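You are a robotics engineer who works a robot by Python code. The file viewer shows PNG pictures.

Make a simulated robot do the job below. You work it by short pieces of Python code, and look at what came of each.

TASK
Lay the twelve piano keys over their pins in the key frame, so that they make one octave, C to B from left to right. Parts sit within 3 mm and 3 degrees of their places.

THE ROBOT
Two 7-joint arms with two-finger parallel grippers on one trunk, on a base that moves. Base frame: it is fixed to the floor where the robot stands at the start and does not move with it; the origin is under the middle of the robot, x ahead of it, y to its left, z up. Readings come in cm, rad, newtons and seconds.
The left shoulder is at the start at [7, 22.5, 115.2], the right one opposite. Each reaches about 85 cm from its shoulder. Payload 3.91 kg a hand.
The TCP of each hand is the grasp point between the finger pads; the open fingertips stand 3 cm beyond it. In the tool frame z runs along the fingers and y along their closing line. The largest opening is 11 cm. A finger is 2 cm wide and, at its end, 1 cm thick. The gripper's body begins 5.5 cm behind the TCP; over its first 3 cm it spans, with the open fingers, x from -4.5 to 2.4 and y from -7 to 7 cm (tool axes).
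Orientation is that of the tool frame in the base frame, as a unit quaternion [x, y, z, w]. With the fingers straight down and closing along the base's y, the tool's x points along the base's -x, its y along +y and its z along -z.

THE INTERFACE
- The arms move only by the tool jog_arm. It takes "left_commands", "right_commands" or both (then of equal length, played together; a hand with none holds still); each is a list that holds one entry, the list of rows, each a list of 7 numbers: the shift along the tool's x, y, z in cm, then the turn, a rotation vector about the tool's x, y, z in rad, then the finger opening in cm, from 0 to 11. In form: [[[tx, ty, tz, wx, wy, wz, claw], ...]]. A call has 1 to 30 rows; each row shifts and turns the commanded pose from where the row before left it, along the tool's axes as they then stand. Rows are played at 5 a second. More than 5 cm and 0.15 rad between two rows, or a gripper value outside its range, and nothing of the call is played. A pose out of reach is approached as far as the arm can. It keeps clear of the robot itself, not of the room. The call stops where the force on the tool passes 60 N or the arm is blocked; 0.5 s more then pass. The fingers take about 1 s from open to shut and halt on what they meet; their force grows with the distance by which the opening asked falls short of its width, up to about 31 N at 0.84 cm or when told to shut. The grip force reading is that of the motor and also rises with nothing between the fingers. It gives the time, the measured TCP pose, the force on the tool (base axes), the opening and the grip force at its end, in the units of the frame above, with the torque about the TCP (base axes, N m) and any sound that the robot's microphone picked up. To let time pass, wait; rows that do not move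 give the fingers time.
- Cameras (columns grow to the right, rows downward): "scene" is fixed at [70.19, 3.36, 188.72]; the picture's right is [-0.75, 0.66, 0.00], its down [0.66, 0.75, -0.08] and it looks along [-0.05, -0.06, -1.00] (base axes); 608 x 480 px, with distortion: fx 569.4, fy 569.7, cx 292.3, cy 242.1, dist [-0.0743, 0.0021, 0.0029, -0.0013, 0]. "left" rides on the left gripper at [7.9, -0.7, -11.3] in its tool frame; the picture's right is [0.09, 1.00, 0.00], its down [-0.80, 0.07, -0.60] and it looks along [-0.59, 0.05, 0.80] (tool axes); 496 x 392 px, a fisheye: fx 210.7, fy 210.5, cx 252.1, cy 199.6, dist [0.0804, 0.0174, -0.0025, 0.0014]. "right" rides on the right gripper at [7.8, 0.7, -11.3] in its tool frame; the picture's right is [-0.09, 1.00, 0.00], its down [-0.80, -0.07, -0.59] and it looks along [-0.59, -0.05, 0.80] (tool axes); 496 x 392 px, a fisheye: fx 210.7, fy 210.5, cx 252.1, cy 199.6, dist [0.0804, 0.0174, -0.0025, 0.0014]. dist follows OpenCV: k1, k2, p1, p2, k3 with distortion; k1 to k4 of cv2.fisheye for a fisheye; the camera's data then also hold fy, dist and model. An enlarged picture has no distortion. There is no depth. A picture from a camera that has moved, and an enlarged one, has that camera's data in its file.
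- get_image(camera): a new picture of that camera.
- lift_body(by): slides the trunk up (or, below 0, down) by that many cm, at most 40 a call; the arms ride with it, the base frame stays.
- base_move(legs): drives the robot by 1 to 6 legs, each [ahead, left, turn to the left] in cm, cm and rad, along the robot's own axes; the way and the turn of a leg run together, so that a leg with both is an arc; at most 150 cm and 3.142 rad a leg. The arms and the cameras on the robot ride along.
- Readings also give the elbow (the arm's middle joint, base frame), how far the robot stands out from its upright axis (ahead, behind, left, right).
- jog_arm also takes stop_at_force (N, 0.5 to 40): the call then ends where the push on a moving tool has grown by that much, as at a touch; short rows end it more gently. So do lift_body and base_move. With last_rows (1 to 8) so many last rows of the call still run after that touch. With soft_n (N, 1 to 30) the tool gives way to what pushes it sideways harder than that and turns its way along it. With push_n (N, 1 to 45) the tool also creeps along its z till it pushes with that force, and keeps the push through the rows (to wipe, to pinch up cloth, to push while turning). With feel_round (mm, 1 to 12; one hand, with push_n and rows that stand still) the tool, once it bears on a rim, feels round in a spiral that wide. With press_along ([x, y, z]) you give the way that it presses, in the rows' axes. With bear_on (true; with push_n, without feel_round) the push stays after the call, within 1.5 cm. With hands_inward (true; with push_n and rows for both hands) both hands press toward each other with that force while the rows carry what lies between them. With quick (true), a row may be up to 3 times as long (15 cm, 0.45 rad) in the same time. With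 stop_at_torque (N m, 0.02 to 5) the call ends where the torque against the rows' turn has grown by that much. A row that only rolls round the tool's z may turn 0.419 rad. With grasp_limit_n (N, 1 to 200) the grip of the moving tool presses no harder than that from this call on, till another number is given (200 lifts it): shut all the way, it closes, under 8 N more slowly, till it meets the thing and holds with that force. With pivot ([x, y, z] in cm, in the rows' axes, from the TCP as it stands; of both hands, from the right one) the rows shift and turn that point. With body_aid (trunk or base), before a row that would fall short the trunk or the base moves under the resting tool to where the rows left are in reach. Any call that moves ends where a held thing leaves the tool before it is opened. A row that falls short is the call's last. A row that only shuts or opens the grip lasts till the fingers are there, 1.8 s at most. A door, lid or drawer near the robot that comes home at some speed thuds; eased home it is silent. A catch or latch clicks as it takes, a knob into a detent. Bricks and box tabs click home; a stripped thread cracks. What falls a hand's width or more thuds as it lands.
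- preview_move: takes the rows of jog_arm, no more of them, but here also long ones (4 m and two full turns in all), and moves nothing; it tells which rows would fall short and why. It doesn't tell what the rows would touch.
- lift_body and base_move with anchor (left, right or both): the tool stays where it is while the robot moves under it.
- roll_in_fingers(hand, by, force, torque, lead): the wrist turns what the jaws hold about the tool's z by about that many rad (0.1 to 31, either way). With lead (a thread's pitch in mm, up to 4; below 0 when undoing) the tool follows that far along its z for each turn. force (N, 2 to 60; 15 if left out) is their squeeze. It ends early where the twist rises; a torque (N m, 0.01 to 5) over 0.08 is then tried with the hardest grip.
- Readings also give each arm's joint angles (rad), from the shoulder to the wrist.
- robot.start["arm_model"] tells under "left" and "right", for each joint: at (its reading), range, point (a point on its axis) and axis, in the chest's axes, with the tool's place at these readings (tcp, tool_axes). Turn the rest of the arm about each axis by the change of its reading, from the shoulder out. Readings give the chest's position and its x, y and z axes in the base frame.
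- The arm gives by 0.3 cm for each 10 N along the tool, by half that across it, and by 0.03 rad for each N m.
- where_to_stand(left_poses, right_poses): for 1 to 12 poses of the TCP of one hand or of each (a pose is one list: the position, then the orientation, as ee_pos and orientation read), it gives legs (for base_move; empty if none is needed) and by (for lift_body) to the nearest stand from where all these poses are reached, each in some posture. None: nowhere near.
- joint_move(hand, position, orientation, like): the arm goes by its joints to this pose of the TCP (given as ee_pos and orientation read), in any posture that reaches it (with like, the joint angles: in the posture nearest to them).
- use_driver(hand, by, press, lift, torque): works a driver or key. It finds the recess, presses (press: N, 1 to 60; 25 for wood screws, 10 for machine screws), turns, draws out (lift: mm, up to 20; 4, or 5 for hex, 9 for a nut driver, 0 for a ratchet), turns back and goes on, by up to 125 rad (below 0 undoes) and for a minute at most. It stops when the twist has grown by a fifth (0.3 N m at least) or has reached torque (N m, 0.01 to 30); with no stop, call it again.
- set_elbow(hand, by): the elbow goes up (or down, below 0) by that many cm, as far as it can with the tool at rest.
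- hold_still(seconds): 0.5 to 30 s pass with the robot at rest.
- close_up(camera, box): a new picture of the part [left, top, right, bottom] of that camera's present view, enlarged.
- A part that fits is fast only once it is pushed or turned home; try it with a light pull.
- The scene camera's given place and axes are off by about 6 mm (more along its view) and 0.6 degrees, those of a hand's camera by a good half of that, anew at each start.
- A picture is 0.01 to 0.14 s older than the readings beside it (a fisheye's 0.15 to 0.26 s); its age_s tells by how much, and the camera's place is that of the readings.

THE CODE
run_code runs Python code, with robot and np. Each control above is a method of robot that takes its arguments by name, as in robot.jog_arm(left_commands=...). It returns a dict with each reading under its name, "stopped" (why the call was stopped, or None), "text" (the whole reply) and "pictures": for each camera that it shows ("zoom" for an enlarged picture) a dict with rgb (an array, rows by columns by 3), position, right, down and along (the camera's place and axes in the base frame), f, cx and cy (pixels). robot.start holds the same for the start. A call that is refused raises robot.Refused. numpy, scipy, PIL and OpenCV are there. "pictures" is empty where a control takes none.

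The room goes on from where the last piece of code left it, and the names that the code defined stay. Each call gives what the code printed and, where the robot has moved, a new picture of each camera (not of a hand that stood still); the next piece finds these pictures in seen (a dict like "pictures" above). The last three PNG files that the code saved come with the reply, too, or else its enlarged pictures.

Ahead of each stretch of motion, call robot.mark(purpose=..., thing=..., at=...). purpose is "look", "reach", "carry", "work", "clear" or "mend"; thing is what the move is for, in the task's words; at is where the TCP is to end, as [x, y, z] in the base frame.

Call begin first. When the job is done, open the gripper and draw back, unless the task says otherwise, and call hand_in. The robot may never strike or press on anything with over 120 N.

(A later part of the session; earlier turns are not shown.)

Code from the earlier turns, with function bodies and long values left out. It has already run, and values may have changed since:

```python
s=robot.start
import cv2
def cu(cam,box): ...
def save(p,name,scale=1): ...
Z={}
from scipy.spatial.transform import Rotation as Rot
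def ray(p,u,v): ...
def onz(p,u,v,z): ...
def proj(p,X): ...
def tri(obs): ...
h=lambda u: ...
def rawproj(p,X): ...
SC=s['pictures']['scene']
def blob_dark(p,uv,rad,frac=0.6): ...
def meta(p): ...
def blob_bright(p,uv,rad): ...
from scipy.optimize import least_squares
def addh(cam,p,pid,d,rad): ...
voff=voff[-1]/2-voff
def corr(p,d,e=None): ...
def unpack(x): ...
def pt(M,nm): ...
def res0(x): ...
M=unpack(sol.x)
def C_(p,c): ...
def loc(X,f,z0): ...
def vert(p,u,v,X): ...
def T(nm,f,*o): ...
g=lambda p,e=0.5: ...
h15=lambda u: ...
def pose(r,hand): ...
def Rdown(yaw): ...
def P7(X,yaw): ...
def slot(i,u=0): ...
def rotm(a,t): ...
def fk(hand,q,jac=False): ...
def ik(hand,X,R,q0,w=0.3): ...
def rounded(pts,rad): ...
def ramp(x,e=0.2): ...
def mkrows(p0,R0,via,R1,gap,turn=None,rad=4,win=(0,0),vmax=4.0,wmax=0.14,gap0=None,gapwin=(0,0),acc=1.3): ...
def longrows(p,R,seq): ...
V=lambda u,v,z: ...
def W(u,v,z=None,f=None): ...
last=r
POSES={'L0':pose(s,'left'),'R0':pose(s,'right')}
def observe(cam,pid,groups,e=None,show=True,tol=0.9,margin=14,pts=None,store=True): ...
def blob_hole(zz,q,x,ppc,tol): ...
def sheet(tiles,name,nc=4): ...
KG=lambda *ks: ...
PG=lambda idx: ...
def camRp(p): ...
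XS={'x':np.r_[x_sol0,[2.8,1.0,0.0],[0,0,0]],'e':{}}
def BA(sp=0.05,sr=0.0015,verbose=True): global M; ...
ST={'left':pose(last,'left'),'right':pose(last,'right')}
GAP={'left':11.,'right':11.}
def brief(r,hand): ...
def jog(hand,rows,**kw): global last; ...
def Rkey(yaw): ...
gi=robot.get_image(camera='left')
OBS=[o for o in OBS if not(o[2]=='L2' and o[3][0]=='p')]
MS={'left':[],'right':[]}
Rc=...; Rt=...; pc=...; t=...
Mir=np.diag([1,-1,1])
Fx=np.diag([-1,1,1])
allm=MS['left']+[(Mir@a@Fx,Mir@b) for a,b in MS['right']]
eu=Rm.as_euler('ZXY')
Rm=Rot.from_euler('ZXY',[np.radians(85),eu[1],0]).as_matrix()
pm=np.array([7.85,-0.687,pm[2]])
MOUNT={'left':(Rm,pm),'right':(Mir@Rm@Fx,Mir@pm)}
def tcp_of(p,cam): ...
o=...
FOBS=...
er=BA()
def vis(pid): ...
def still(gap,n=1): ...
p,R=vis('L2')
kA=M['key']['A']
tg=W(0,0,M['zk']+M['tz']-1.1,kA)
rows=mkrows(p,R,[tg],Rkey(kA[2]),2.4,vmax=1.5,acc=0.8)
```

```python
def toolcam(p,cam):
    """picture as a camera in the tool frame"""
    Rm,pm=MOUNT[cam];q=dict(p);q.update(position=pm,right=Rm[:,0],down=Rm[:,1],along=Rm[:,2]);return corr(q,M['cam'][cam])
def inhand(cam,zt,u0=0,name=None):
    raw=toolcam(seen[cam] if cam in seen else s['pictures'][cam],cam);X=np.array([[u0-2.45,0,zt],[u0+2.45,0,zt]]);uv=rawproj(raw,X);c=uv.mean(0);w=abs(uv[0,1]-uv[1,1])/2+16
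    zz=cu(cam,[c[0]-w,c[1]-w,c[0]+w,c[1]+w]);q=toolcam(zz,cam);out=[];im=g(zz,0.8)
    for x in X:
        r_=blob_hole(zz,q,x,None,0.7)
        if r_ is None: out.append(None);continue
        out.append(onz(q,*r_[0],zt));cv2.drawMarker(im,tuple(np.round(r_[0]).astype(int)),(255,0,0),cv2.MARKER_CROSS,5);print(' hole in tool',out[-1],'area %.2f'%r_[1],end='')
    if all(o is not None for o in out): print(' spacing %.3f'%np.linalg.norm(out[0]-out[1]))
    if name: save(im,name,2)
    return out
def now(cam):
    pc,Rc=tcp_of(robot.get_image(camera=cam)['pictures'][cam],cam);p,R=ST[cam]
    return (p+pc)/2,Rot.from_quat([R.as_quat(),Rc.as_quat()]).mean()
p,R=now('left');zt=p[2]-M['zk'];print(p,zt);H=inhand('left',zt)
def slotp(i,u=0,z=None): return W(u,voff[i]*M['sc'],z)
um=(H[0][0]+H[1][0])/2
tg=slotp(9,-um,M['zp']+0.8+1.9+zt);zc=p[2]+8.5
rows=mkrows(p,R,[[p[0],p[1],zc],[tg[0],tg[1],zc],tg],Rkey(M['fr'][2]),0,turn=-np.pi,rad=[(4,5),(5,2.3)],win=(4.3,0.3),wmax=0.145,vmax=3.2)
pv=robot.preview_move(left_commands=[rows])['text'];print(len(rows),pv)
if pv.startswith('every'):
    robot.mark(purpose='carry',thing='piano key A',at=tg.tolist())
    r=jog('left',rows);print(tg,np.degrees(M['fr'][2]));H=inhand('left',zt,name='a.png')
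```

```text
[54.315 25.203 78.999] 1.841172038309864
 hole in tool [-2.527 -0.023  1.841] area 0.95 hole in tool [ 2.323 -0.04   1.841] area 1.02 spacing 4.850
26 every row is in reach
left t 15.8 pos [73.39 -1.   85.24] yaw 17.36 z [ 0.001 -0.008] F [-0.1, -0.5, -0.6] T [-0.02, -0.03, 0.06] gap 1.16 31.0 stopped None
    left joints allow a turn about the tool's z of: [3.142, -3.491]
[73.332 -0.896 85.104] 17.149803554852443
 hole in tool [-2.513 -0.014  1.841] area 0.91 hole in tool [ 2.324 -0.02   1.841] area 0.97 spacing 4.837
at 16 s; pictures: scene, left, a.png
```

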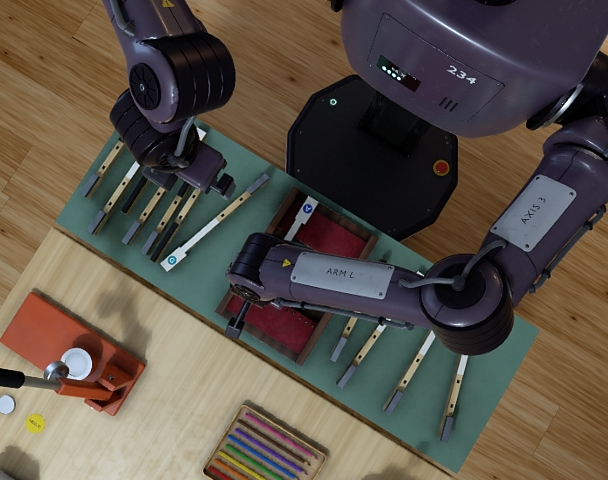

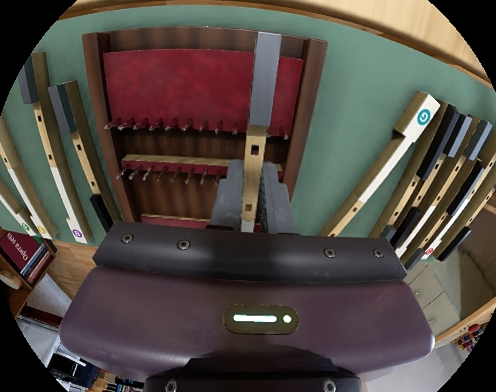

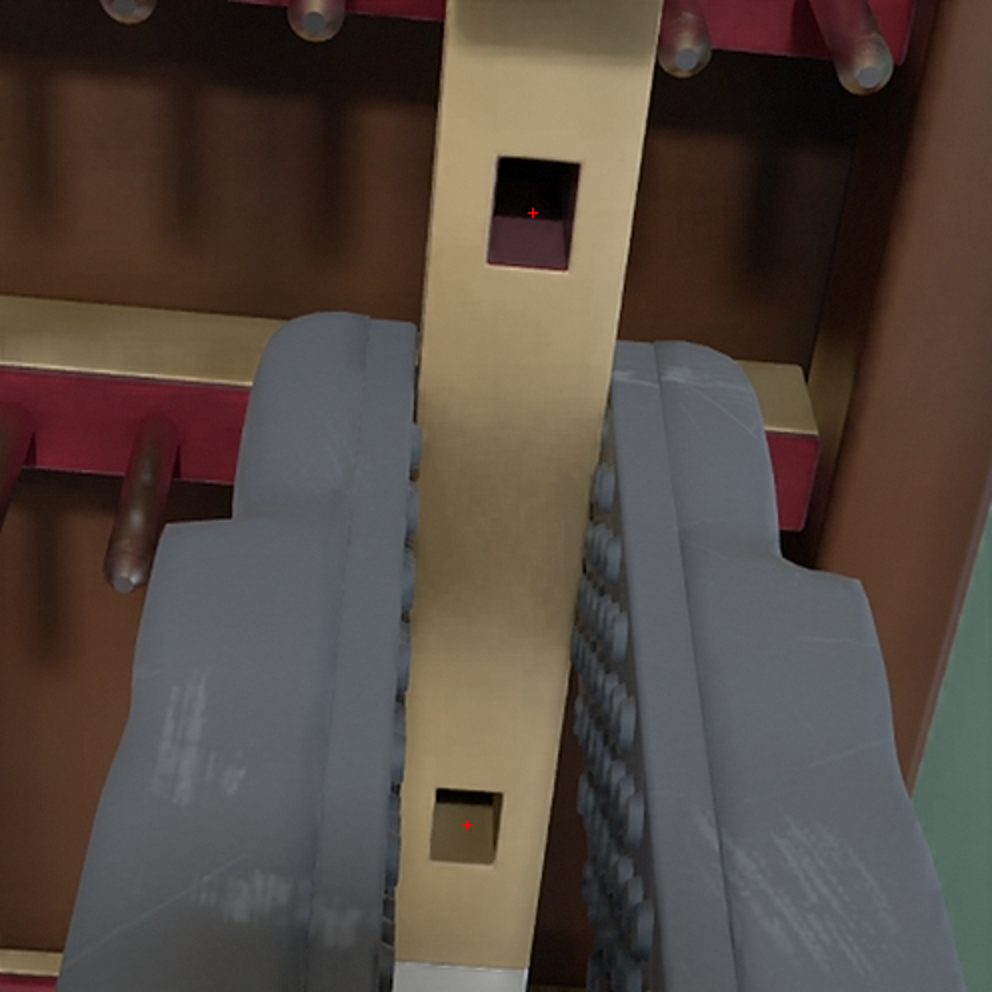

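```python
def blob_tip(zz,q,x,tol=0.35):
    u0=proj(q,x);J=np.stack([proj(q,x+[.1,0,0])-u0,proj(q,x+[0,.1,0])-u0],1)*10
    st=0.015;n=int((tol+0.25)/st);gx,gy=np.meshgrid(np.arange(-n,n+1)*st,np.arange(-n,n+1)*st)
    U=u0[0]+J[0,0]*gx+J[0,1]*gy;V_=u0[1]+J[1,0]*gx+J[1,1]*gy
    im=cv2.remap(zz['rgb'].astype(np.float32),U.astype(np.float32),V_.astype(np.float32),cv2.INTER_LINEAR,borderMode=cv2.BORDER_REPLICATE)
    f=0.6*im[...,2]+0.4*im[...,1]-0.6*im[...,0]
    m=int(0.17/st);kx,ky=np.meshgrid(np.arange(-m,m+1)*st,np.arange(-m,m+1)*st);rr=np.hypot(kx,ky);an=np.arctan2(ky,kx)
    k1_=(rr<0.07).astype(np.float32);c=cv2.filter2D(f,-1,k1_/k1_.sum());ring=(rr>0.09)&(rr<0.16);sec=[]
    for j in range(4):
        k2=(ring&(np.cos(an-j*np.pi/2)>0.7)).astype(np.float32);sec.append(cv2.filter2D(f,-1,k2/k2.sum()))
    sc=c-0.7*np.mean(sec,0)-0.3*np.max(sec,0);sc[np.hypot(gx,gy)>tol]=-99
    j,i=np.unravel_index(sc.argmax(),sc.shape);w=np.clip(sc-0.7*sc.max(),0,None)*(np.hypot(gx-gx[j,i],gy-gy[j,i])<0.08)
    if sc.max()<8: return None
    return np.array([(U*w).sum(),(V_*w).sum()])/w.sum(),sc.max()
def visible(cam,X,tp,held=True):
    """rough test against gripper body, fingers and held key"""
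    t,R=tp;x=R.inv().apply(X-t);o=toolcam({},cam)['position']
    P=o+np.linspace(0,1,200)[:,None]*(x-o);gp=last[cam+'_finger_gap']/2
    body=(P[:,2]<-5.3)&(P[:,0]<2.9)&(abs(P[:,1])<7.3)
    fin=(P[:,2]<3.1)&(abs(P[:,0])<1.25)&(abs(P[:,1])<gp+np.where(P[:,2]<0.7,1.65,1.25))&(abs(P[:,1])>gp-0.1)
    key=held&(P[:,2]>0.5)&(P[:,2]<5)&(abs(P[:,1])<0.8)
    return not(body|fin|key).any()
def observe2(cam,pid,groups,tp,tol=0.35,held=True,size=400):
    raw=robot.get_image(camera=cam)['pictures'][cam];rc=corr(raw,M['cam'][cam]);tiles=[];out=[];POSES[pid]=tcp_of(raw,cam);H_,W_=raw['rgb'].shape[:2]
    for names in groups:
        names=[n for n in names if visible(cam,pt(M,n),tp,held) and np.linalg.norm(rawproj(rc,pt(M,n))-[252,200])<245 and 10<rawproj(rc,pt(M,n))[1]]
        if not names: continue
        X=np.array([pt(M,n) for n in names]);uv=rawproj(rc,X);lo=uv.min(0)-12;hi=uv.max(0)+12;c=(lo+hi)/2;w=max((hi-lo).max(),60)/2
        try: zz=cu(cam,[max(0,c[0]-w),max(0,c[1]-w),min(W_,c[0]+w),min(H_,c[1]+w)])
        except robot.Refused as ex: print(ex);continue
        q=corr(zz,M['cam'][cam]);im=g(zz,0.8)
        for n,x in zip(names,X):
            u0=proj(q,x)
            if not(8<u0[0]<im.shape[1]-8 and 8<u0[1]<im.shape[0]-8): continue
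            r_=blob_tip(zz,q,x,tol) if n[:2] in('pf','pr') else blob_hole(zz,q,x,None,0.7)
            cv2.circle(im,tuple(np.round(u0).astype(int)),1,(0,255,0),-1)
            if r_ is not None:
                out.append((cam,meta(zz),pid,n,r_[0]));cv2.drawMarker(im,tuple(np.round(r_[0]).astype(int)),(255,0,0),cv2.MARKER_CROSS,4)
        tiles.append(cv2.resize(im,(size,size),interpolation=cv2.INTER_AREA))
    OBS[:]=[o for o in OBS if o[2]!=pid]+out
    return out,tiles
o,t=observe2('left','L3',[PG(range(0,4)),PG(range(4,8)),PG(range(8,12)),KG('k1'),KG('B'),KG('G'),KG('k2')],ST['left']);sheet(t,'a.png');print([x[3] for x in o])
er=BA();print([(o[3],round(float(e),3)) for o,e in zip(OBS,er) if o[2]=='L3'])
```

```text
['pf0', 'pf1', 'pf2', 'pf3', 'pr0', 'pr1', 'pr2', 'pr3', 'pf4', 'pf5', 'pf6', 'pr4', 'pr5', 'pr6', 'pr7', 'pr8', 'pr11', 'k1f', 'k1r', 'Bf', 'Br', 'Gf', 'k2f', 'k2r']
scene [-0.612  0.094 -1.084] [ 5.41   8.385 -7.285]
left [-0.121 -0.133  0.294] [-2.063  9.673 -5.291]
right [-0.084  0.299  0.289] [ 2.795  2.426 -1.289]
zk zp hs sc fr [77.167 80.547  4.892  0.998 71.783  3.68   0.299] sd [0.174 0.173 0.005 0.001 0.03  0.028 0.001]
tip,halfw,gapoff [2.968 0.969 0.102] [0.169 0.011 0.018] odo [ 0.122  0.053 -0.   ]
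finger res [-0.003  0.001  0.     0.016  0.003 -0.004  0.002 -0.017  0.007 -0.002  0.005 -0.011 -0.016  0.011  0.003  0.019  0.002  0.003  0.016 -0.005]
L0 44 rms 0.017 [ 0.036 -0.011  0.073] [-0.13  -2.     0.815]
L1 31 rms 0.029 [-0.03  -0.07  -0.042] [-0.408  1.655 -1.91 ]
L2 5 rms 0.004 [ 0.033  0.049 -0.068] [-0.145  0.297 -0.022]
L3 24 rms 0.036 [-0.002  0.032  0.028] [-1.04   0.114  2.105]
R0 11 rms 0.011 [-0.034  0.012  0.042] [-0.198  0.019  0.377]
R1 48 rms 0.012 [-0.006 -0.01  -0.036] [0.001 0.745 0.457]
[('pf0', 0.073), ('pf1', 0.069), ('pf2', 0.049), ('pf3', 0.059), ('pr0', 0.072), ('pr1', 0.05), ('pr2', 0.025), ('pr3', 0.025), ('pf4', 0.036), ('pf5', 0.03), ('pf6', 0.02), ('pr4', 0.028), ('pr5', 0.025), ('pr6', 0.025), ('pr7', 0.014), ('pr8', 0.009), ('pr11', 0.009), ('k1f', 0.016), ('k1r', 0.016), ('Bf', 0.008), ('Br', 0.011), ('Gf', 0.001), ('k2f', 0.003), ('k2r', 0.008)]
at 16 s; pictures: a.png
```

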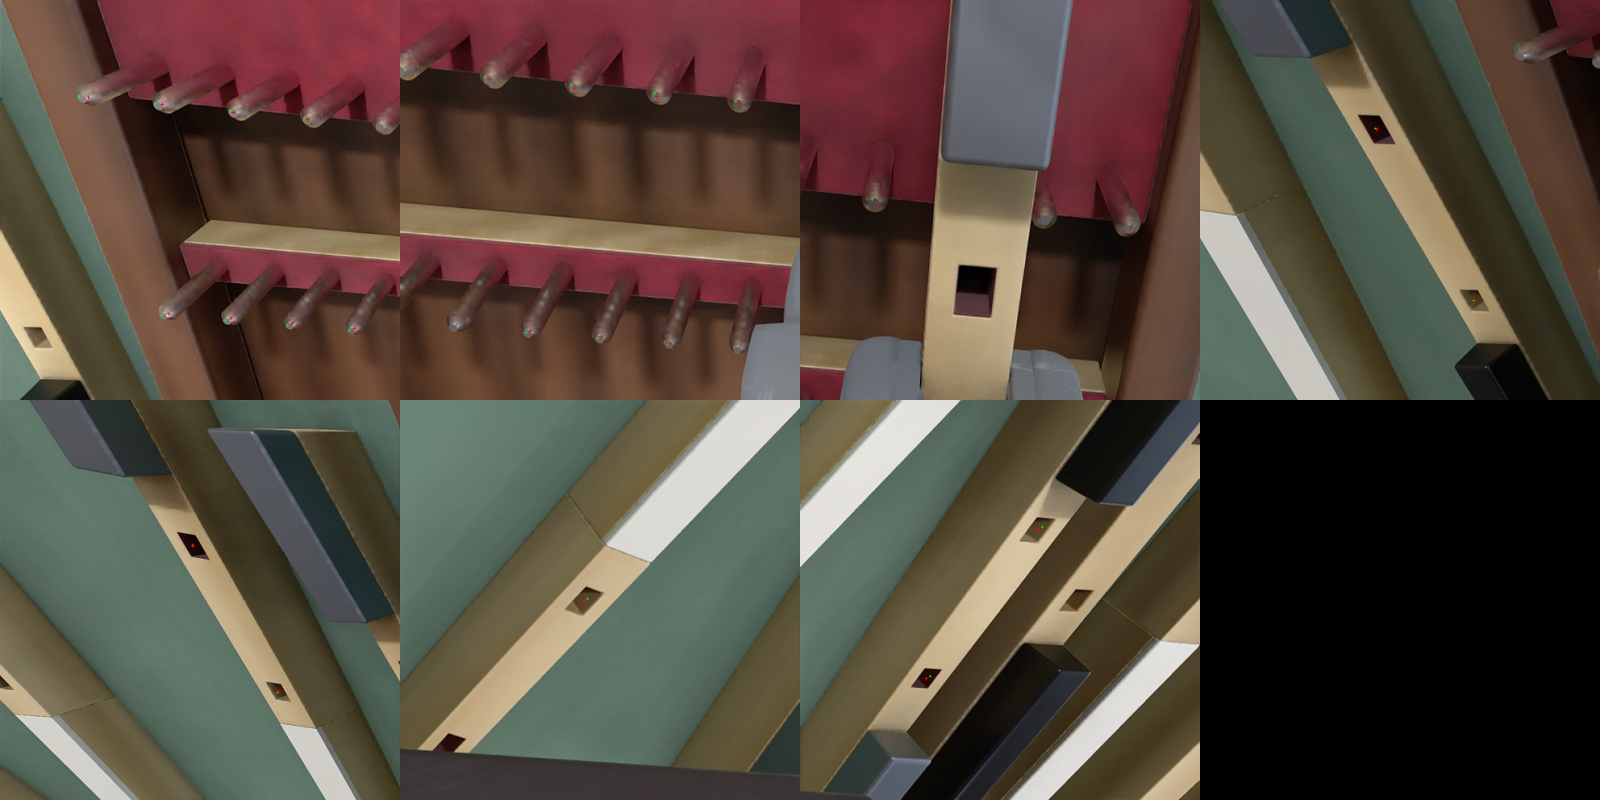

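```python
print(ST['left'][0],POSES['L3'][0],vis('L3')[0])
def keypose(H,cam,zt,w=0.6):
    """mid-hole in tool frame, depth blended with the known hole spacing"""
    o=toolcam({},cam)['position'];k=1+w*(M['hs']/np.linalg.norm(H[0]-H[1])-1)
    return [o+(x-o)*k for x in H]
def offs(tp,Hk,i):
    p,R=tp
    for x,e in zip(Hk,'fr'):
        X=p+R.apply(x+[0,0,1.9]);print(' bottom of hole',e,'minus pin tip (u,v,z)',loc(X,M['fr'],0)-loc(pt(M,f'p{e}{i}'),M['fr'],0))
    print(' tilt',R.as_matrix()[:2,2])
Hk=keypose(H,'left',zt);print(Hk);offs(vis('L3'),Hk,9);offs(ST['left'],Hk,9)
```

```text
[73.39 -1.   85.24] [73.301 -1.126 85.245] [73.3   -1.093 85.274]
[array([-2.582, -0.009,  1.928]), array([ 2.288, -0.015,  1.928])]
 bottom of hole f minus pin tip (u,v,z) [-0.103 -0.21   0.906]
 bottom of hole r minus pin tip (u,v,z) [-0.125 -0.174  0.891]
 tilt [-0.   -0.01]
 bottom of hole f minus pin tip (u,v,z) [ 0.017 -0.137  0.868]
 bottom of hole r minus pin tip (u,v,z) [-0.004 -0.11   0.862]
 tilt [ 0.001 -0.008]
at 16 s; pictures: none, as the robot has not moved
```

```python
def aim(Hk,i,zbot):
    """TCP pose that puts the held key's holes over slot i with its underside at zbot"""
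    d=Hk[1]-Hk[0];R=Rkey(M['fr'][2])*Rot.from_euler('z',-0.5*np.arctan2(d[1],d[0]));mid=(Hk[0]+Hk[1])/2+[0,0,1.9]
    return slotp(i,0,zbot)-R.apply(mid),R
def locate(cam,pid,groups,name='a.png',held=True):
    o,t=observe2(cam,pid,groups,ST[cam],held=held)
    if name: sheet(t,name)
    er=BA(sp=0.07,sr=0.002,verbose=False);print(' ',pid,len(o),'rms %.3f'%np.sqrt(np.mean([e*e for oo,e in zip(OBS,er) if oo[2]==pid])),'read',ST[cam][0],'cam',POSES[pid][0],'vis',vis(pid)[0])
    return vis(pid)
tg,Rt=aim(Hk,9,M['zp']+0.25);p,R=vis('L3')
rows=mkrows(p,R,[tg],Rt,0,vmax=0.6,acc=0.5);print(len(rows),tg)
robot.mark(purpose='carry',thing='piano key A',at=aim(Hk,9,M['zk']+0.85)[0].tolist())
r=jog('left',rows)
tp=locate('left','L4',[PG(range(4,8)),PG(range(8,12)),KG('k1'),KG('B'),KG('G'),KG('k2')]);offs(tp,Hk,9)
```

```text
3 [73.352 -0.915 84.625]
left t 17.5 pos [73.28 -0.71 84.45] yaw 16.91 z [-0.003  0.006] F [-0.5, 0.0, 0.2] T [0.03, 0.02, 0.01] gap 1.16 31.4 stopped None
    left joints allow a turn about the tool's z of: [3.142, -3.491]
  L4 17 rms 0.020 read [73.28 -0.71 84.45] cam [73.329 -0.83  84.336] vis [73.336 -0.85  84.508]
 bottom of hole f minus pin tip (u,v,z) [0.01  0.1   0.201]
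 bottom of hole r minus pin tip (u,v,z) [-0.014  0.087  0.191]
 tilt [-0.004  0.006]
at 18 s; pictures: scene, left, a.png
```

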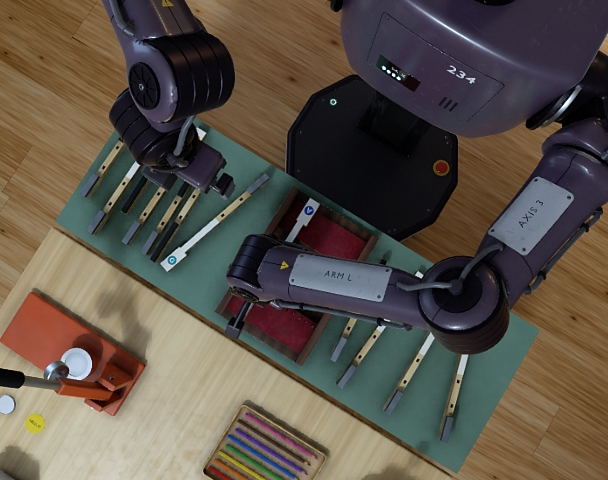

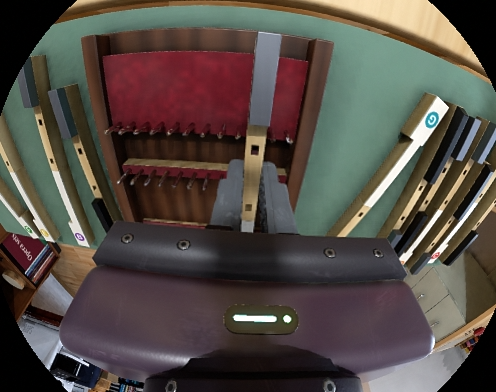

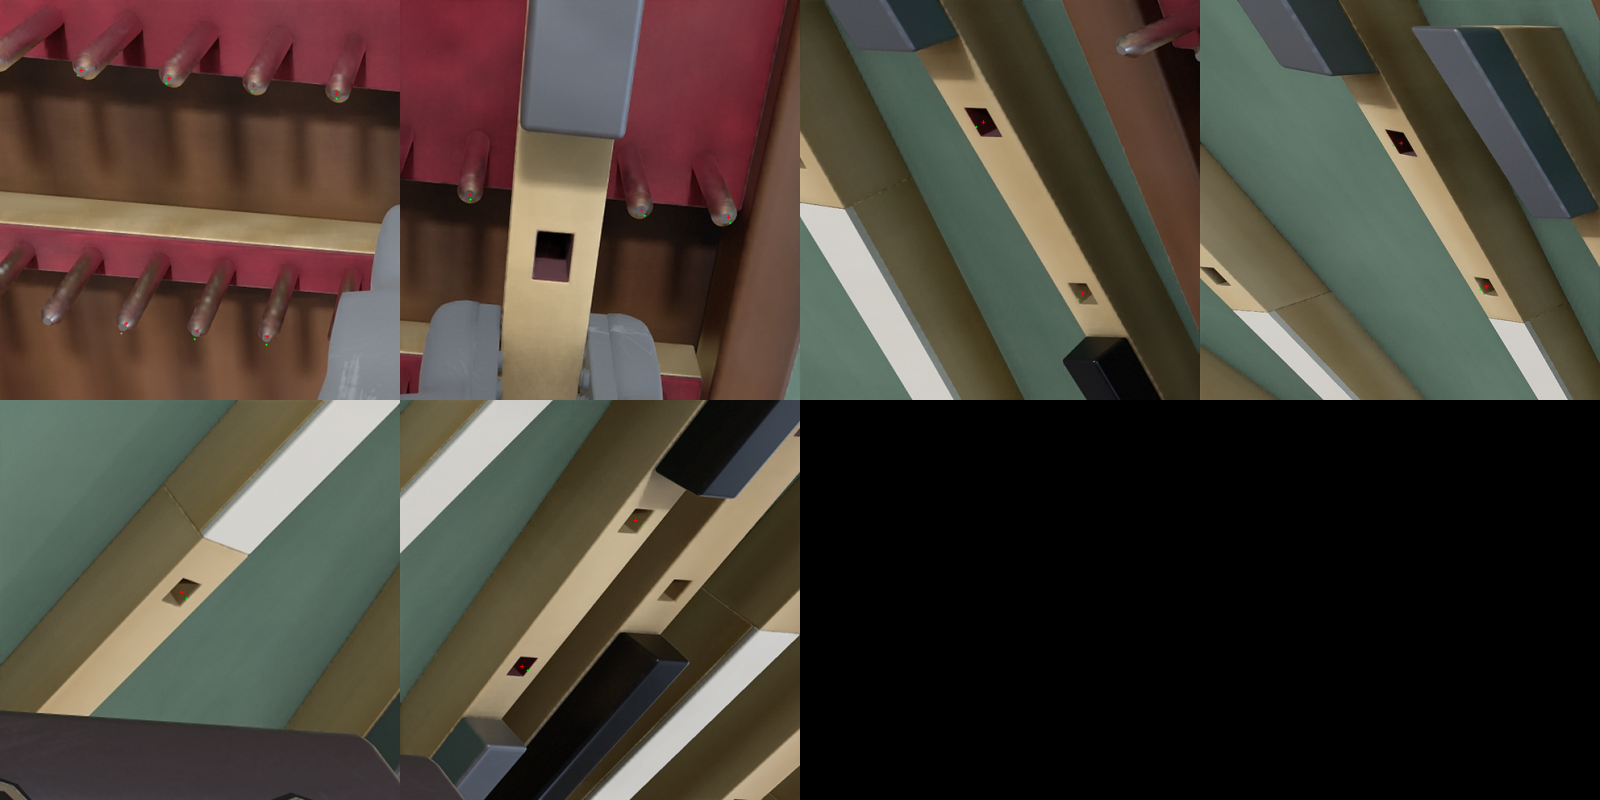

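```python
def steprows(p,R,poses,gap):
    rows=[]
    for pp,Rn in poses:
        rows.append([*map(float,R.inv().apply(pp-p)),*map(float,(R.inv()*Rn).as_rotvec()),float(gap)]);p,R=np.array(pp),Rn
    return rows
p,R=tp;p=p+[-0.01,0.03,-0.03]
tg,Rt=aim(Hk,9,M['zk']+0.85);dz=p[2]-tg[2];print(dz)
ds=np.array([0.1,0.3,0.55,0.95,1.4,1.85,2.2,2.45,2.6,2.7])/2.7*dz
rows=steprows(p,R,[(np.array([tg[0],tg[1],p[2]-d]),Rt) for d in ds],0)
r=jog('left',rows,stop_at_force=7);print(tg)
tp=locate('left','L5',[PG(range(4,8)),PG(range(8,12)),KG('k1'),KG('B'),KG('G'),KG('k2')]);offs(tp,Hk,9)
H2=inhand('left',zt,name='b.png')
```

```text
2.6971403340129854
left t 19.9 pos [73.42 -0.72 81.87] yaw 16.80 z [ 0.004 -0.001] F [-0.4, -1.2, -0.1] T [-0.03, -0.01, 0.06] gap 1.16 30.8 stopped None
    left joints allow a turn about the tool's z of: [3.142, -3.491]
[73.351 -0.917 81.781]
  L5 14 rms 0.038 read [73.42 -0.72 81.87] cam [73.516 -0.817 81.892] vis [73.411 -0.798 81.933]
 bottom of hole f minus pin tip (u,v,z) [ 0.093  0.107 -2.354]
 bottom of hole r minus pin tip (u,v,z) [ 0.067  0.097 -2.343]
 tilt [ 0.003 -0.001]
 hole in tool [-2.563 -0.034  1.841] area 0.76 hole in tool [ 2.276 -0.012  1.841] area 1.09 spacing 4.839
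at 20 s; pictures: scene, left, a.png, b.png
```

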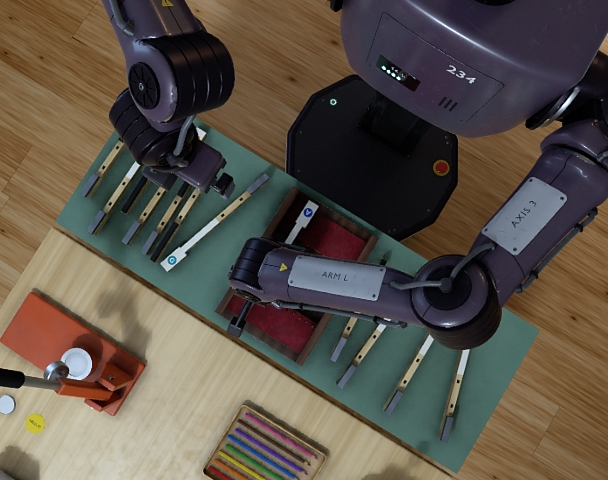

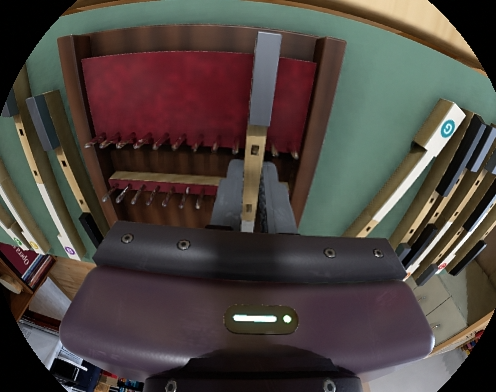

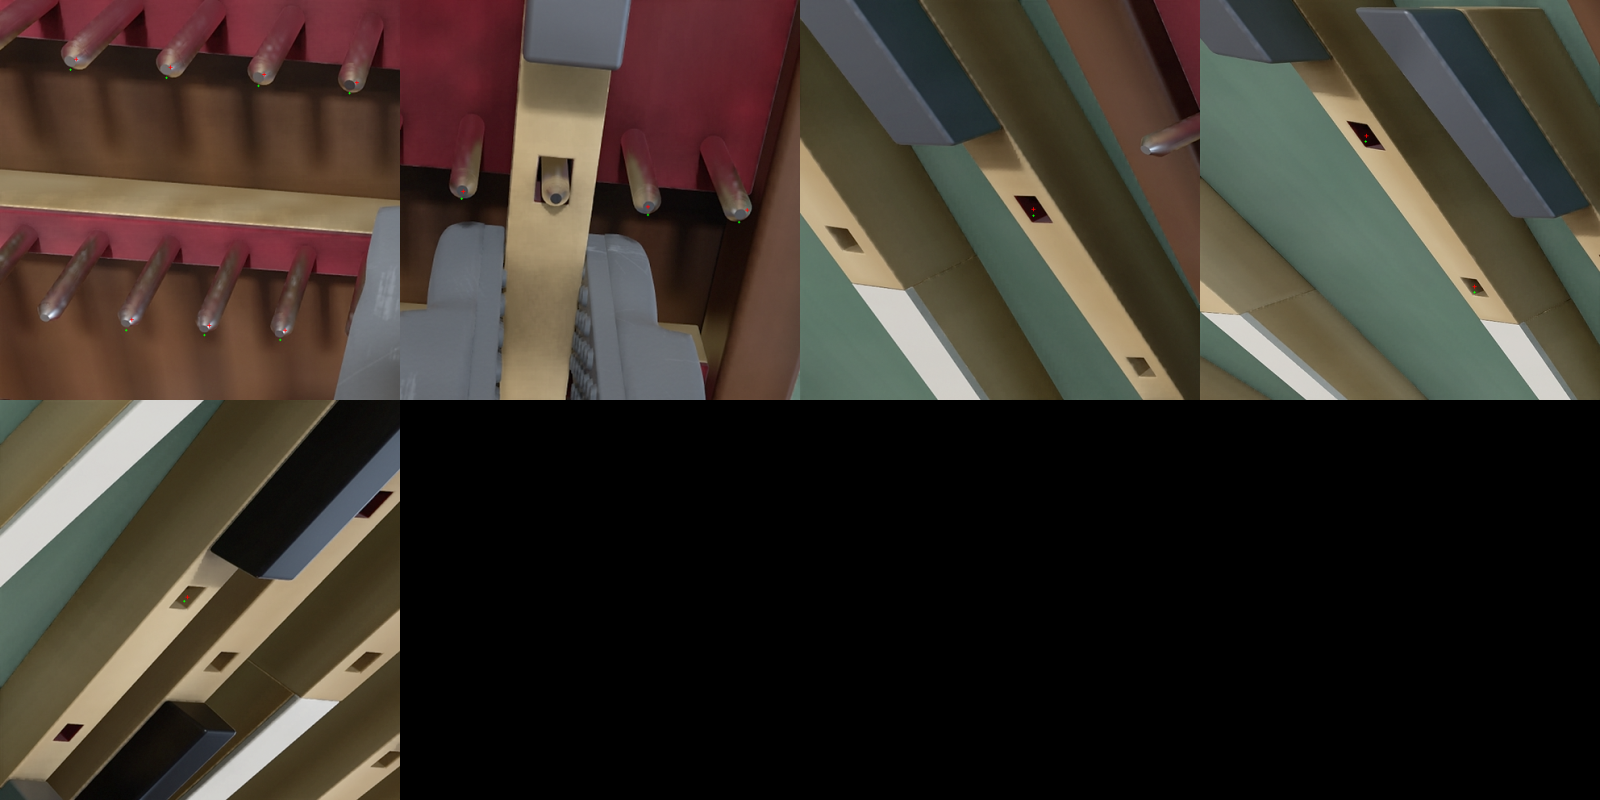

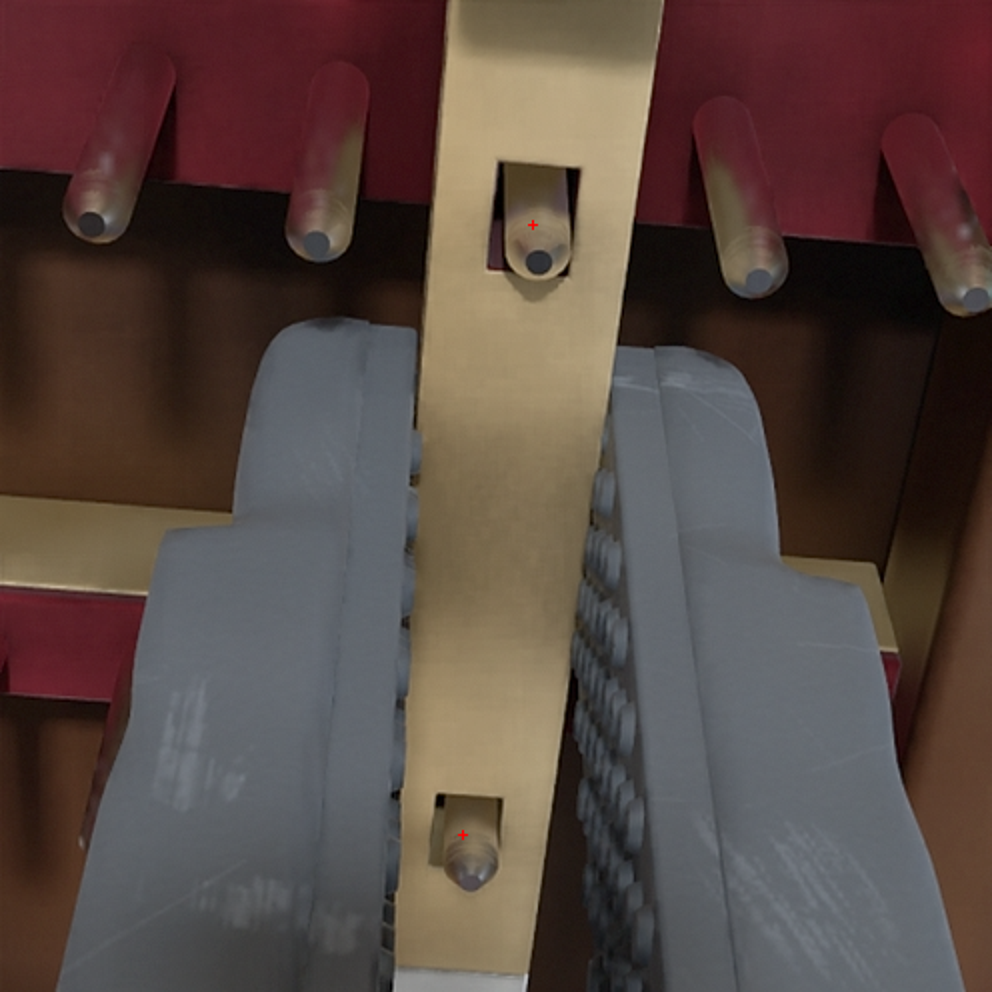

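```python
OBS[:]=[o for o in OBS if o[2]!='L5']
def compose(p,R,rows):
    p=np.array(p,float)
    for w in rows: p=p+R.apply(w[:3]);R=R*Rot.from_rotvec(w[3:6])
    return p,R
CH={'left':[dict(p=np.zeros(3),R=Rot.identity(),obs=(np.array([73.40,-0.83,81.9]),now('left')[1]),w=1,tag='A in')],'right':[dict(p=np.zeros(3),R=Rot.identity(),obs=vis('R1'),w=1,tag='start')]}
def cmd(hand,show=0,nlast=14):
    ch=CH[hand][-nlast:];c0=ch[-1];Rg=c0['obs'][1]*c0['R'].inv()
    def f(x):
        Rx=Rot.from_rotvec(x[3:])*Rg
        return np.array([np.r_[c['obs'][0]-(c0['obs'][0]+x[:3]+Rx.apply(c['p']-c0['p'])),(c['obs'][1]*(Rx*c['R']).inv()).as_rotvec()] for c in ch])
    w=np.array([c['w'] for c in ch])[:,None]/np.array([.08]*3+[.004]*3)
    x=least_squares(lambda x:(f(x)*w).ravel(),np.zeros(6)).x;Rf=Rot.from_euler('z',-M['fr'][2])
    if show:
        for c,e in list(zip(ch,f(x)))[-show:]: print('   actual-cmd',c['tag'],Rf.apply(e[:3]),np.round(Rf.apply(e[3:])*1000,1))
    return c0['obs'][0]+x[:3],Rot.from_rotvec(x[3:])*Rg*c0['R']
def go(hand,rows,tag,w=1,**kw):
    r=jog(hand,rows,**kw);c=CH[hand][-1];p,R=compose(c['p'],c['R'],rows)
    if r['stopped']: CH[hand]=[];p,R=np.zeros(3),Rot.identity()
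    CH[hand].append(dict(p=p,R=R,obs=now(hand),w=w,tag=tag));return r
def checked(hand,rows):
    pv=robot.preview_move(**{hand+'_commands':[rows]})['text']
    assert pv.startswith('every'),pv
    return rows
p,R=cmd('left');up=p+[0,0,3.6]
robot.mark(purpose='clear',thing='piano key A',at=up.tolist())
rows=steprows(p,R,[(p-[0,0,0.12],R)],0)+still(1.9,2)+mkrows(p-[0,0,0.12],R,[up],R,1.9,vmax=2,acc=1.0)
r=go('left',rows,'A up',0.5)
p,R=cmd('left');kB=M['key']['B'];tg=W(0,0,M['zk']+M['tz']+1.6,kB)
rows=checked('left',mkrows(p,R,[[tg[0],tg[1],p[2]+1],tg],Rkey(kB[2]),2.4,rad=[(6,4)],vmax=3.5,acc=1.0,win=(0,1)))
robot.mark(purpose='reach',thing='piano key B',at=W(0,0,M['zk']+M['tz']-0.9,kB).tolist())
r=go('left',rows,'B pre',0.5);print(len(rows),tg);cmd('left',3)
save(cu('scene',[215,180,385,370]),'a.png',2)
```

```text
left t 21.8 pos [73.46 -0.95 85.36] yaw 16.80 z [0.002 0.   ] F [-0.5, -0.3, 0.2] T [-0.01, -0.01, 0.01] gap 1.97 0.0 stopped None
    left joints allow a turn about the tool's z of: [3.142, -3.491]
left t 25.4 pos [66.51 22.17 81.54] yaw 12.40 z [ 0.002 -0.004] F [-0.6, -0.1, -0.3] T [0.02, 0.0, 0.01] gap 2.35 0.1 stopped None
    left joints allow a turn about the tool's z of: [2.443, -3.84]
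12 [66.439 22.051 81.628]
   actual-cmd A in [-0.013  0.003  0.041] [ 0.8 -0.3 -0.5]
   actual-cmd A up [-0.011 -0.099 -0.112] [1.9 2.  0.9]
   actual-cmd B pre [ 0.064  0.087 -0.052] [-3.  -0.7  4.7]
at 25 s; pictures: scene, left, a.png
```

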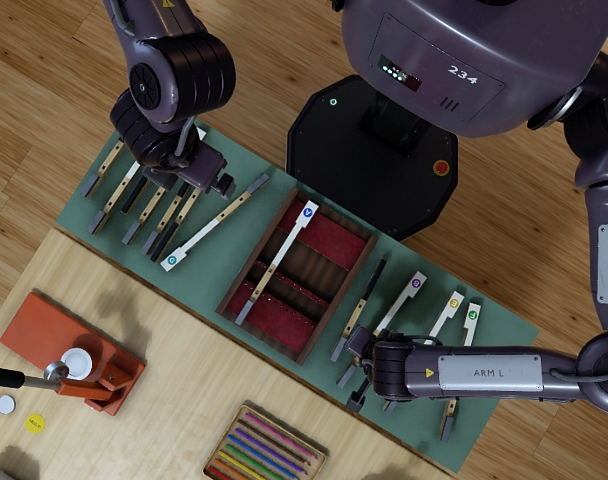

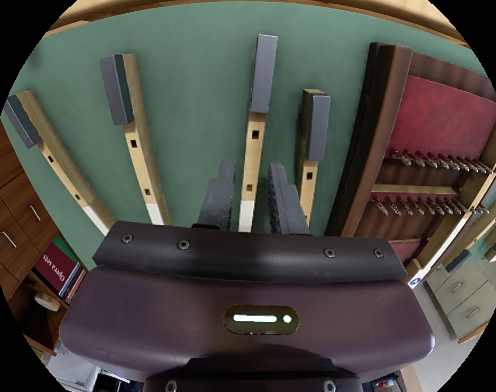

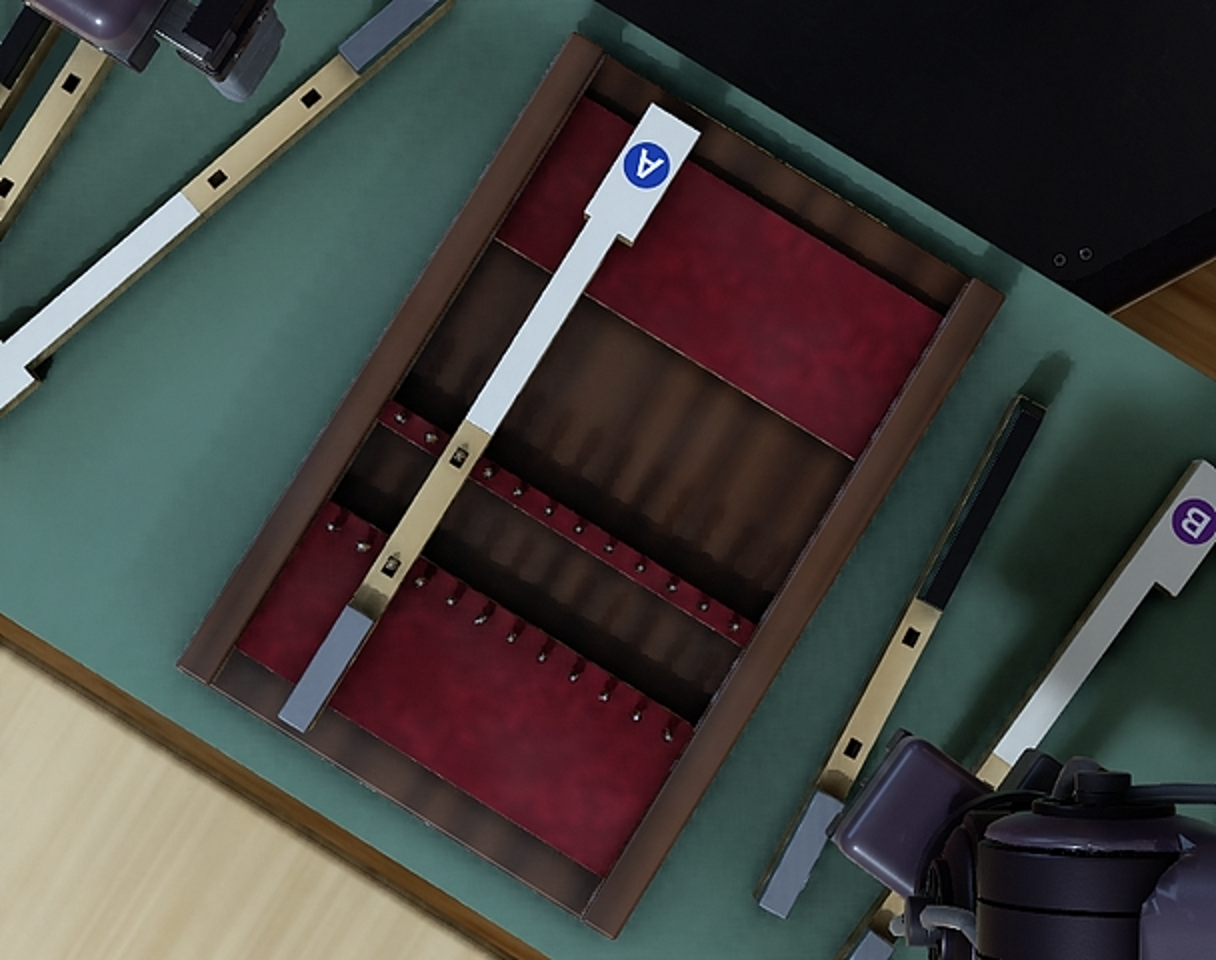

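```python
def ortho(z,ur=(-19.5,10.5),vr=(-10,10),st=0.025,pics=None):
    """top view in frame axes: rear at the top, C side at the left"""
    us=np.arange(ur[1],ur[0],-st);vs=np.arange(vr[1],vr[0],-st);V_,U=np.meshgrid(vs,us);x,y,a=M['fr']
    X=np.stack([x+U*np.cos(a)-V_*np.sin(a),y+U*np.sin(a)+V_*np.cos(a),np.full_like(U,z)],-1)
    out=np.zeros(U.shape+(3,),np.uint8);best=np.full(U.shape,-1e9)
    for zz in pics:
        q=C_(zz,'scene');uv=proj(q,X).astype(np.float32);m=np.minimum(np.minimum(uv[...,0],607-uv[...,0]),np.minimum(uv[...,1],479-uv[...,1]))
        im=cv2.remap(zz['rgb'],uv[...,0],uv[...,1],cv2.INTER_CUBIC);k=m>best;out[k]=im[k];best[k]=m[k]
    return out,us,vs
def framepics():
    P=[]
    for u in(-14.5,-4.5,5.5):
        for v in(-4.7,4.7):
            c=rawproj(C_(SC,'scene'),W(u,v,80));P.append(cu('scene',[c[0]-50,c[1]-40,c[0]+51,c[1]+40]))
    return P
def runs(prof,vs,th):
    m=prof>th;e=np.flatnonzero(np.diff(m.astype(int)));ed=[vs[i]+(vs[i+1]-vs[i])*(th-prof[i])/(prof[i+1]-prof[i]) for i in e]
    if m[0]: ed=ed[1:]
    return [(round(float(a),2),round(float(b),2)) for a,b in zip(ed[::2],ed[1::2]) if abs(a-b)>0.5]
def survey(name='a.png'):
    global FP
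    FP=framepics();im,us,vs=ortho(M['zk']+2.8,pics=FP)
    for u in(-17.3,-12.2,-4.5):
        prof=im[abs(us-u)<0.3].astype(float).min(-1).mean(0);rs=runs(prof,vs,0.6*prof.max());print('u',u,[(a,b,'c%.2f'%((a+b)/2)) for a,b in rs])
    im2,us2,_=ortho(M['zk']+3.9,ur=(9,8),pics=FP);prof=im2[...,2].astype(float).mean(0);print('weights',[(a,b,'c%.2f'%((a+b)/2)) for a,b in runs(prof,vs,0.7*prof.max())])
    if name: save(g(im,0.8),name)
print('pins',voff*M['sc'],'heads',(3-np.arange(7))*2.35*M['sc']);survey()
p,R=now('left');H=inhand('left',p[2]-M['zk'],name='b.png')
```

```text
pins [ 7.53   6.122  4.713  3.304  1.895  0.52  -0.822 -2.163 -3.505 -4.847 -6.189 -7.53 ] heads [ 7.044  4.696  2.348  0.    -2.348 -4.696 -7.044]
u -17.3 [(-3.5, -5.72, 'c-4.61')]
u -12.2 [(-4.17, -5.41, 'c-4.79')]
u -4.5 [(-4.19, -5.42, 'c-4.80')]
Traceback (most recent call last):
  File "code25", line 28, in <module>
    print('pins',voff*M['sc'],'heads',(3-np.arange(7))*2.35*M['sc']);survey()
                                                                     ~~~~~~^^
  File "code25", line 26, in survey
    im2,us2,_=ortho(M['zk']+3.9,ur=(9,8),pics=FP);prof=im2[...,2].astype(float).mean(0);print('weights',[(a,b,'c%.2f'%((a+b)/2)) for a,b in runs(prof,vs,0.7*prof.max())])
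              ~~~~~^^^^^^^^^^^^^^^^^^^^^^^^^^^^^^
  File "code25", line 9, in ortho
    im=cv2.remap(zz['rgb'],uv[...,0],uv[...,1],cv2.INTER_CUBIC);k=m>best;out[k]=im[k];best[k]=m[k]
cv2.error: OpenCV(4.12.0) /io/opencv/modules/imgproc/src/imgwarp.cpp:1703: error: (-215:Assertion failed) !_map1.empty() in function 'remap'
at 25 s; pictures: 120_zoom.png, 121_zoom.png, 122_zoom.png
```

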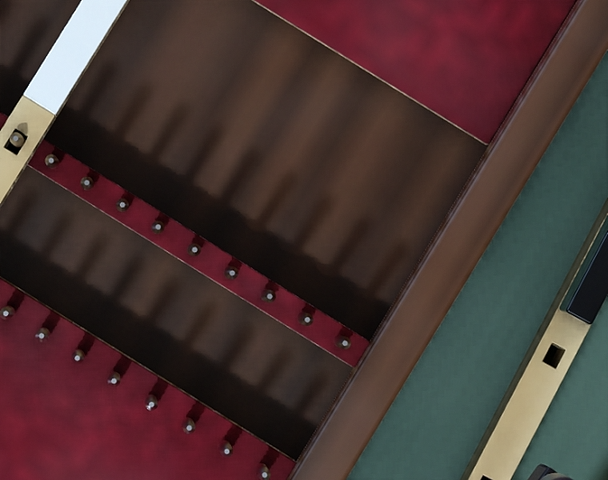

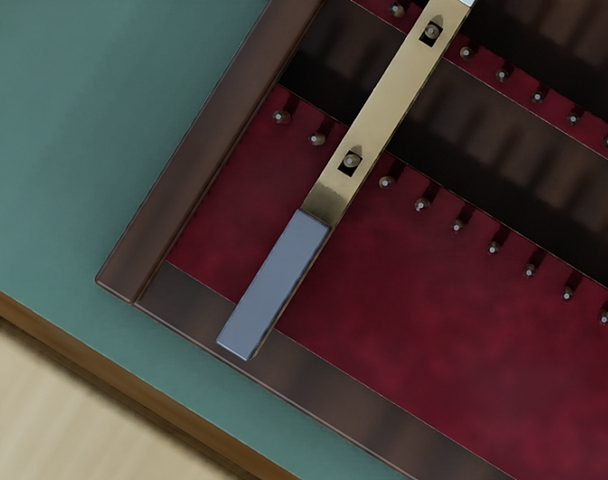

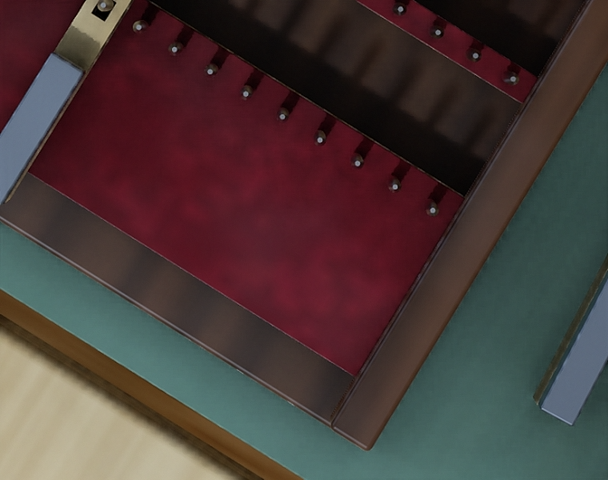

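```python
def survey(name='a.png'):
    global FP
    FP=framepics();im,us,vs=ortho(M['zk']+2.8,pics=FP)
    for u in(-17.3,-12.2,-4.5):
        prof=im[abs(us-u)<0.3].astype(float).min(-1).mean(0);rs=runs(prof,vs,0.6*prof.max());print('u',u,[(a,b,'c%.2f'%((a+b)/2)) for a,b in rs])
    im2,us2,_=ortho(M['zk']+3.9,ur=(8,9),pics=FP);prof=im2[...,2].astype(float).mean(0);print('weights',[(a,b,'c%.2f'%((a+b)/2)) for a,b in runs(prof,vs,0.7*prof.max())])
    if name: save(g(im,0.8),name)
def grip(hand,k,label,u,depth):
    kk=M['key'][k];p,R=cmd(hand);tg=W(u,0,M['zk']+M['tz']-depth,kk)
    robot.mark(purpose='reach',thing=label,at=tg.tolist())
    go(hand,mkrows(p,R,[tg],Rkey(kk[2]),GAP[hand],vmax=1.5,acc=0.8)+still(0),k+' grip');print('  aim',tg)
    p,R=now(hand);zt=p[2]-M['zk'];return zt,inhand(hand,zt,-u,name='b.png')
def carry(hand,k,label,Hk,i,turn=None,over=0.55,lift=8.3,dyaw=0):
    p,R=cmd(hand);tg,Rt=aim(Hk,i,M['zp']+over);zc=p[2]+lift
    rows=mkrows(p,R,[[p[0],p[1],zc],[tg[0],tg[1],zc],tg],Rt,0,turn=turn,rad=[(3.5,5),(5,2.3)],win=(4.3,0.8),wmax=0.145,vmax=3.2,acc=1.0)
    robot.mark(purpose='carry',thing=label,at=aim(Hk,i,M['zk']+0.85)[0].tolist())
    go(hand,checked(hand,rows),k+' hover',0.5);print('  rows',len(rows),'aim',tg)
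zt,H=grip('left','B','piano key B',0,0.9)
if 1.0<last['left_finger_gap']<1.3 and all(x is not None for x in H):
    Hk=keypose(H,'left',zt);carry('left','B','piano key B',Hk,11)
    H=inhand('left',zt,name='b.png');Hk=keypose(H,'left',zt)
    tp=locate('left','L6',[PG(range(3,7)),PG([7,8,10]),KG('k1'),KG('G'),KG('k2'),KG('k3')]);offs(tp,Hk,11);cmd('left',5)
```

```text
left t 27.3 pos [66.32 22.05 79.23] yaw 12.52 z [-0.002 -0.002] F [-0.1, 0.2, -0.5] T [0.01, 0.02, 0.02] gap 1.15 31.1 stopped None
    left joints allow a turn about the tool's z of: [2.443, -4.014]
  aim [66.439 22.051 79.128]
 hole in tool [-2.448 -0.007  2.121] area 0.96 hole in tool [2.456 0.009 2.121] area 1.02 spacing 4.904
left t 31.4 pos [74.14 -3.6  84.74] yaw 17.02 z [-0.     0.002] F [0.2, 0.8, -0.4] T [0.0, -0.02, 0.01] gap 1.15 31.1 stopped None
    left joints allow a turn about the tool's z of: [2.618, -3.491]
  rows 15 aim [74.007 -3.524 85.01 ]
 hole in tool [-2.447 -0.006  2.121] area 0.95 hole in tool [2.456 0.008 2.121] area 1.01 spacing 4.903
  L6 20 rms 0.030 read [74.14 -3.6  84.74] cam [74.105 -3.567 84.656] vis [74.064 -3.596 84.822]
 bottom of hole f minus pin tip (u,v,z) [ 0.026 -0.079  0.384]
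 bottom of hole r minus pin tip (u,v,z) [ 0.028 -0.097  0.37 ]
 tilt [-0.003  0.002]
   actual-cmd A in [-0.019  0.019  0.05 ] [-0.  -1.7 -2.7]
   actual-cmd A up [-0.022 -0.08  -0.102] [ 1.1  0.6 -1.3]
   actual-cmd B pre [ 0.112  0.103 -0.063] [-3.8 -2.   2.5]
   actual-cmd B grip [-0.024 -0.005  0.059] [-3.   1.6  3.1]
   actual-cmd B hover [ 0.083 -0.08  -0.273] [ 1.   0.9 -2.3]
at 31 s; pictures: scene, left, b.png, a.png
```

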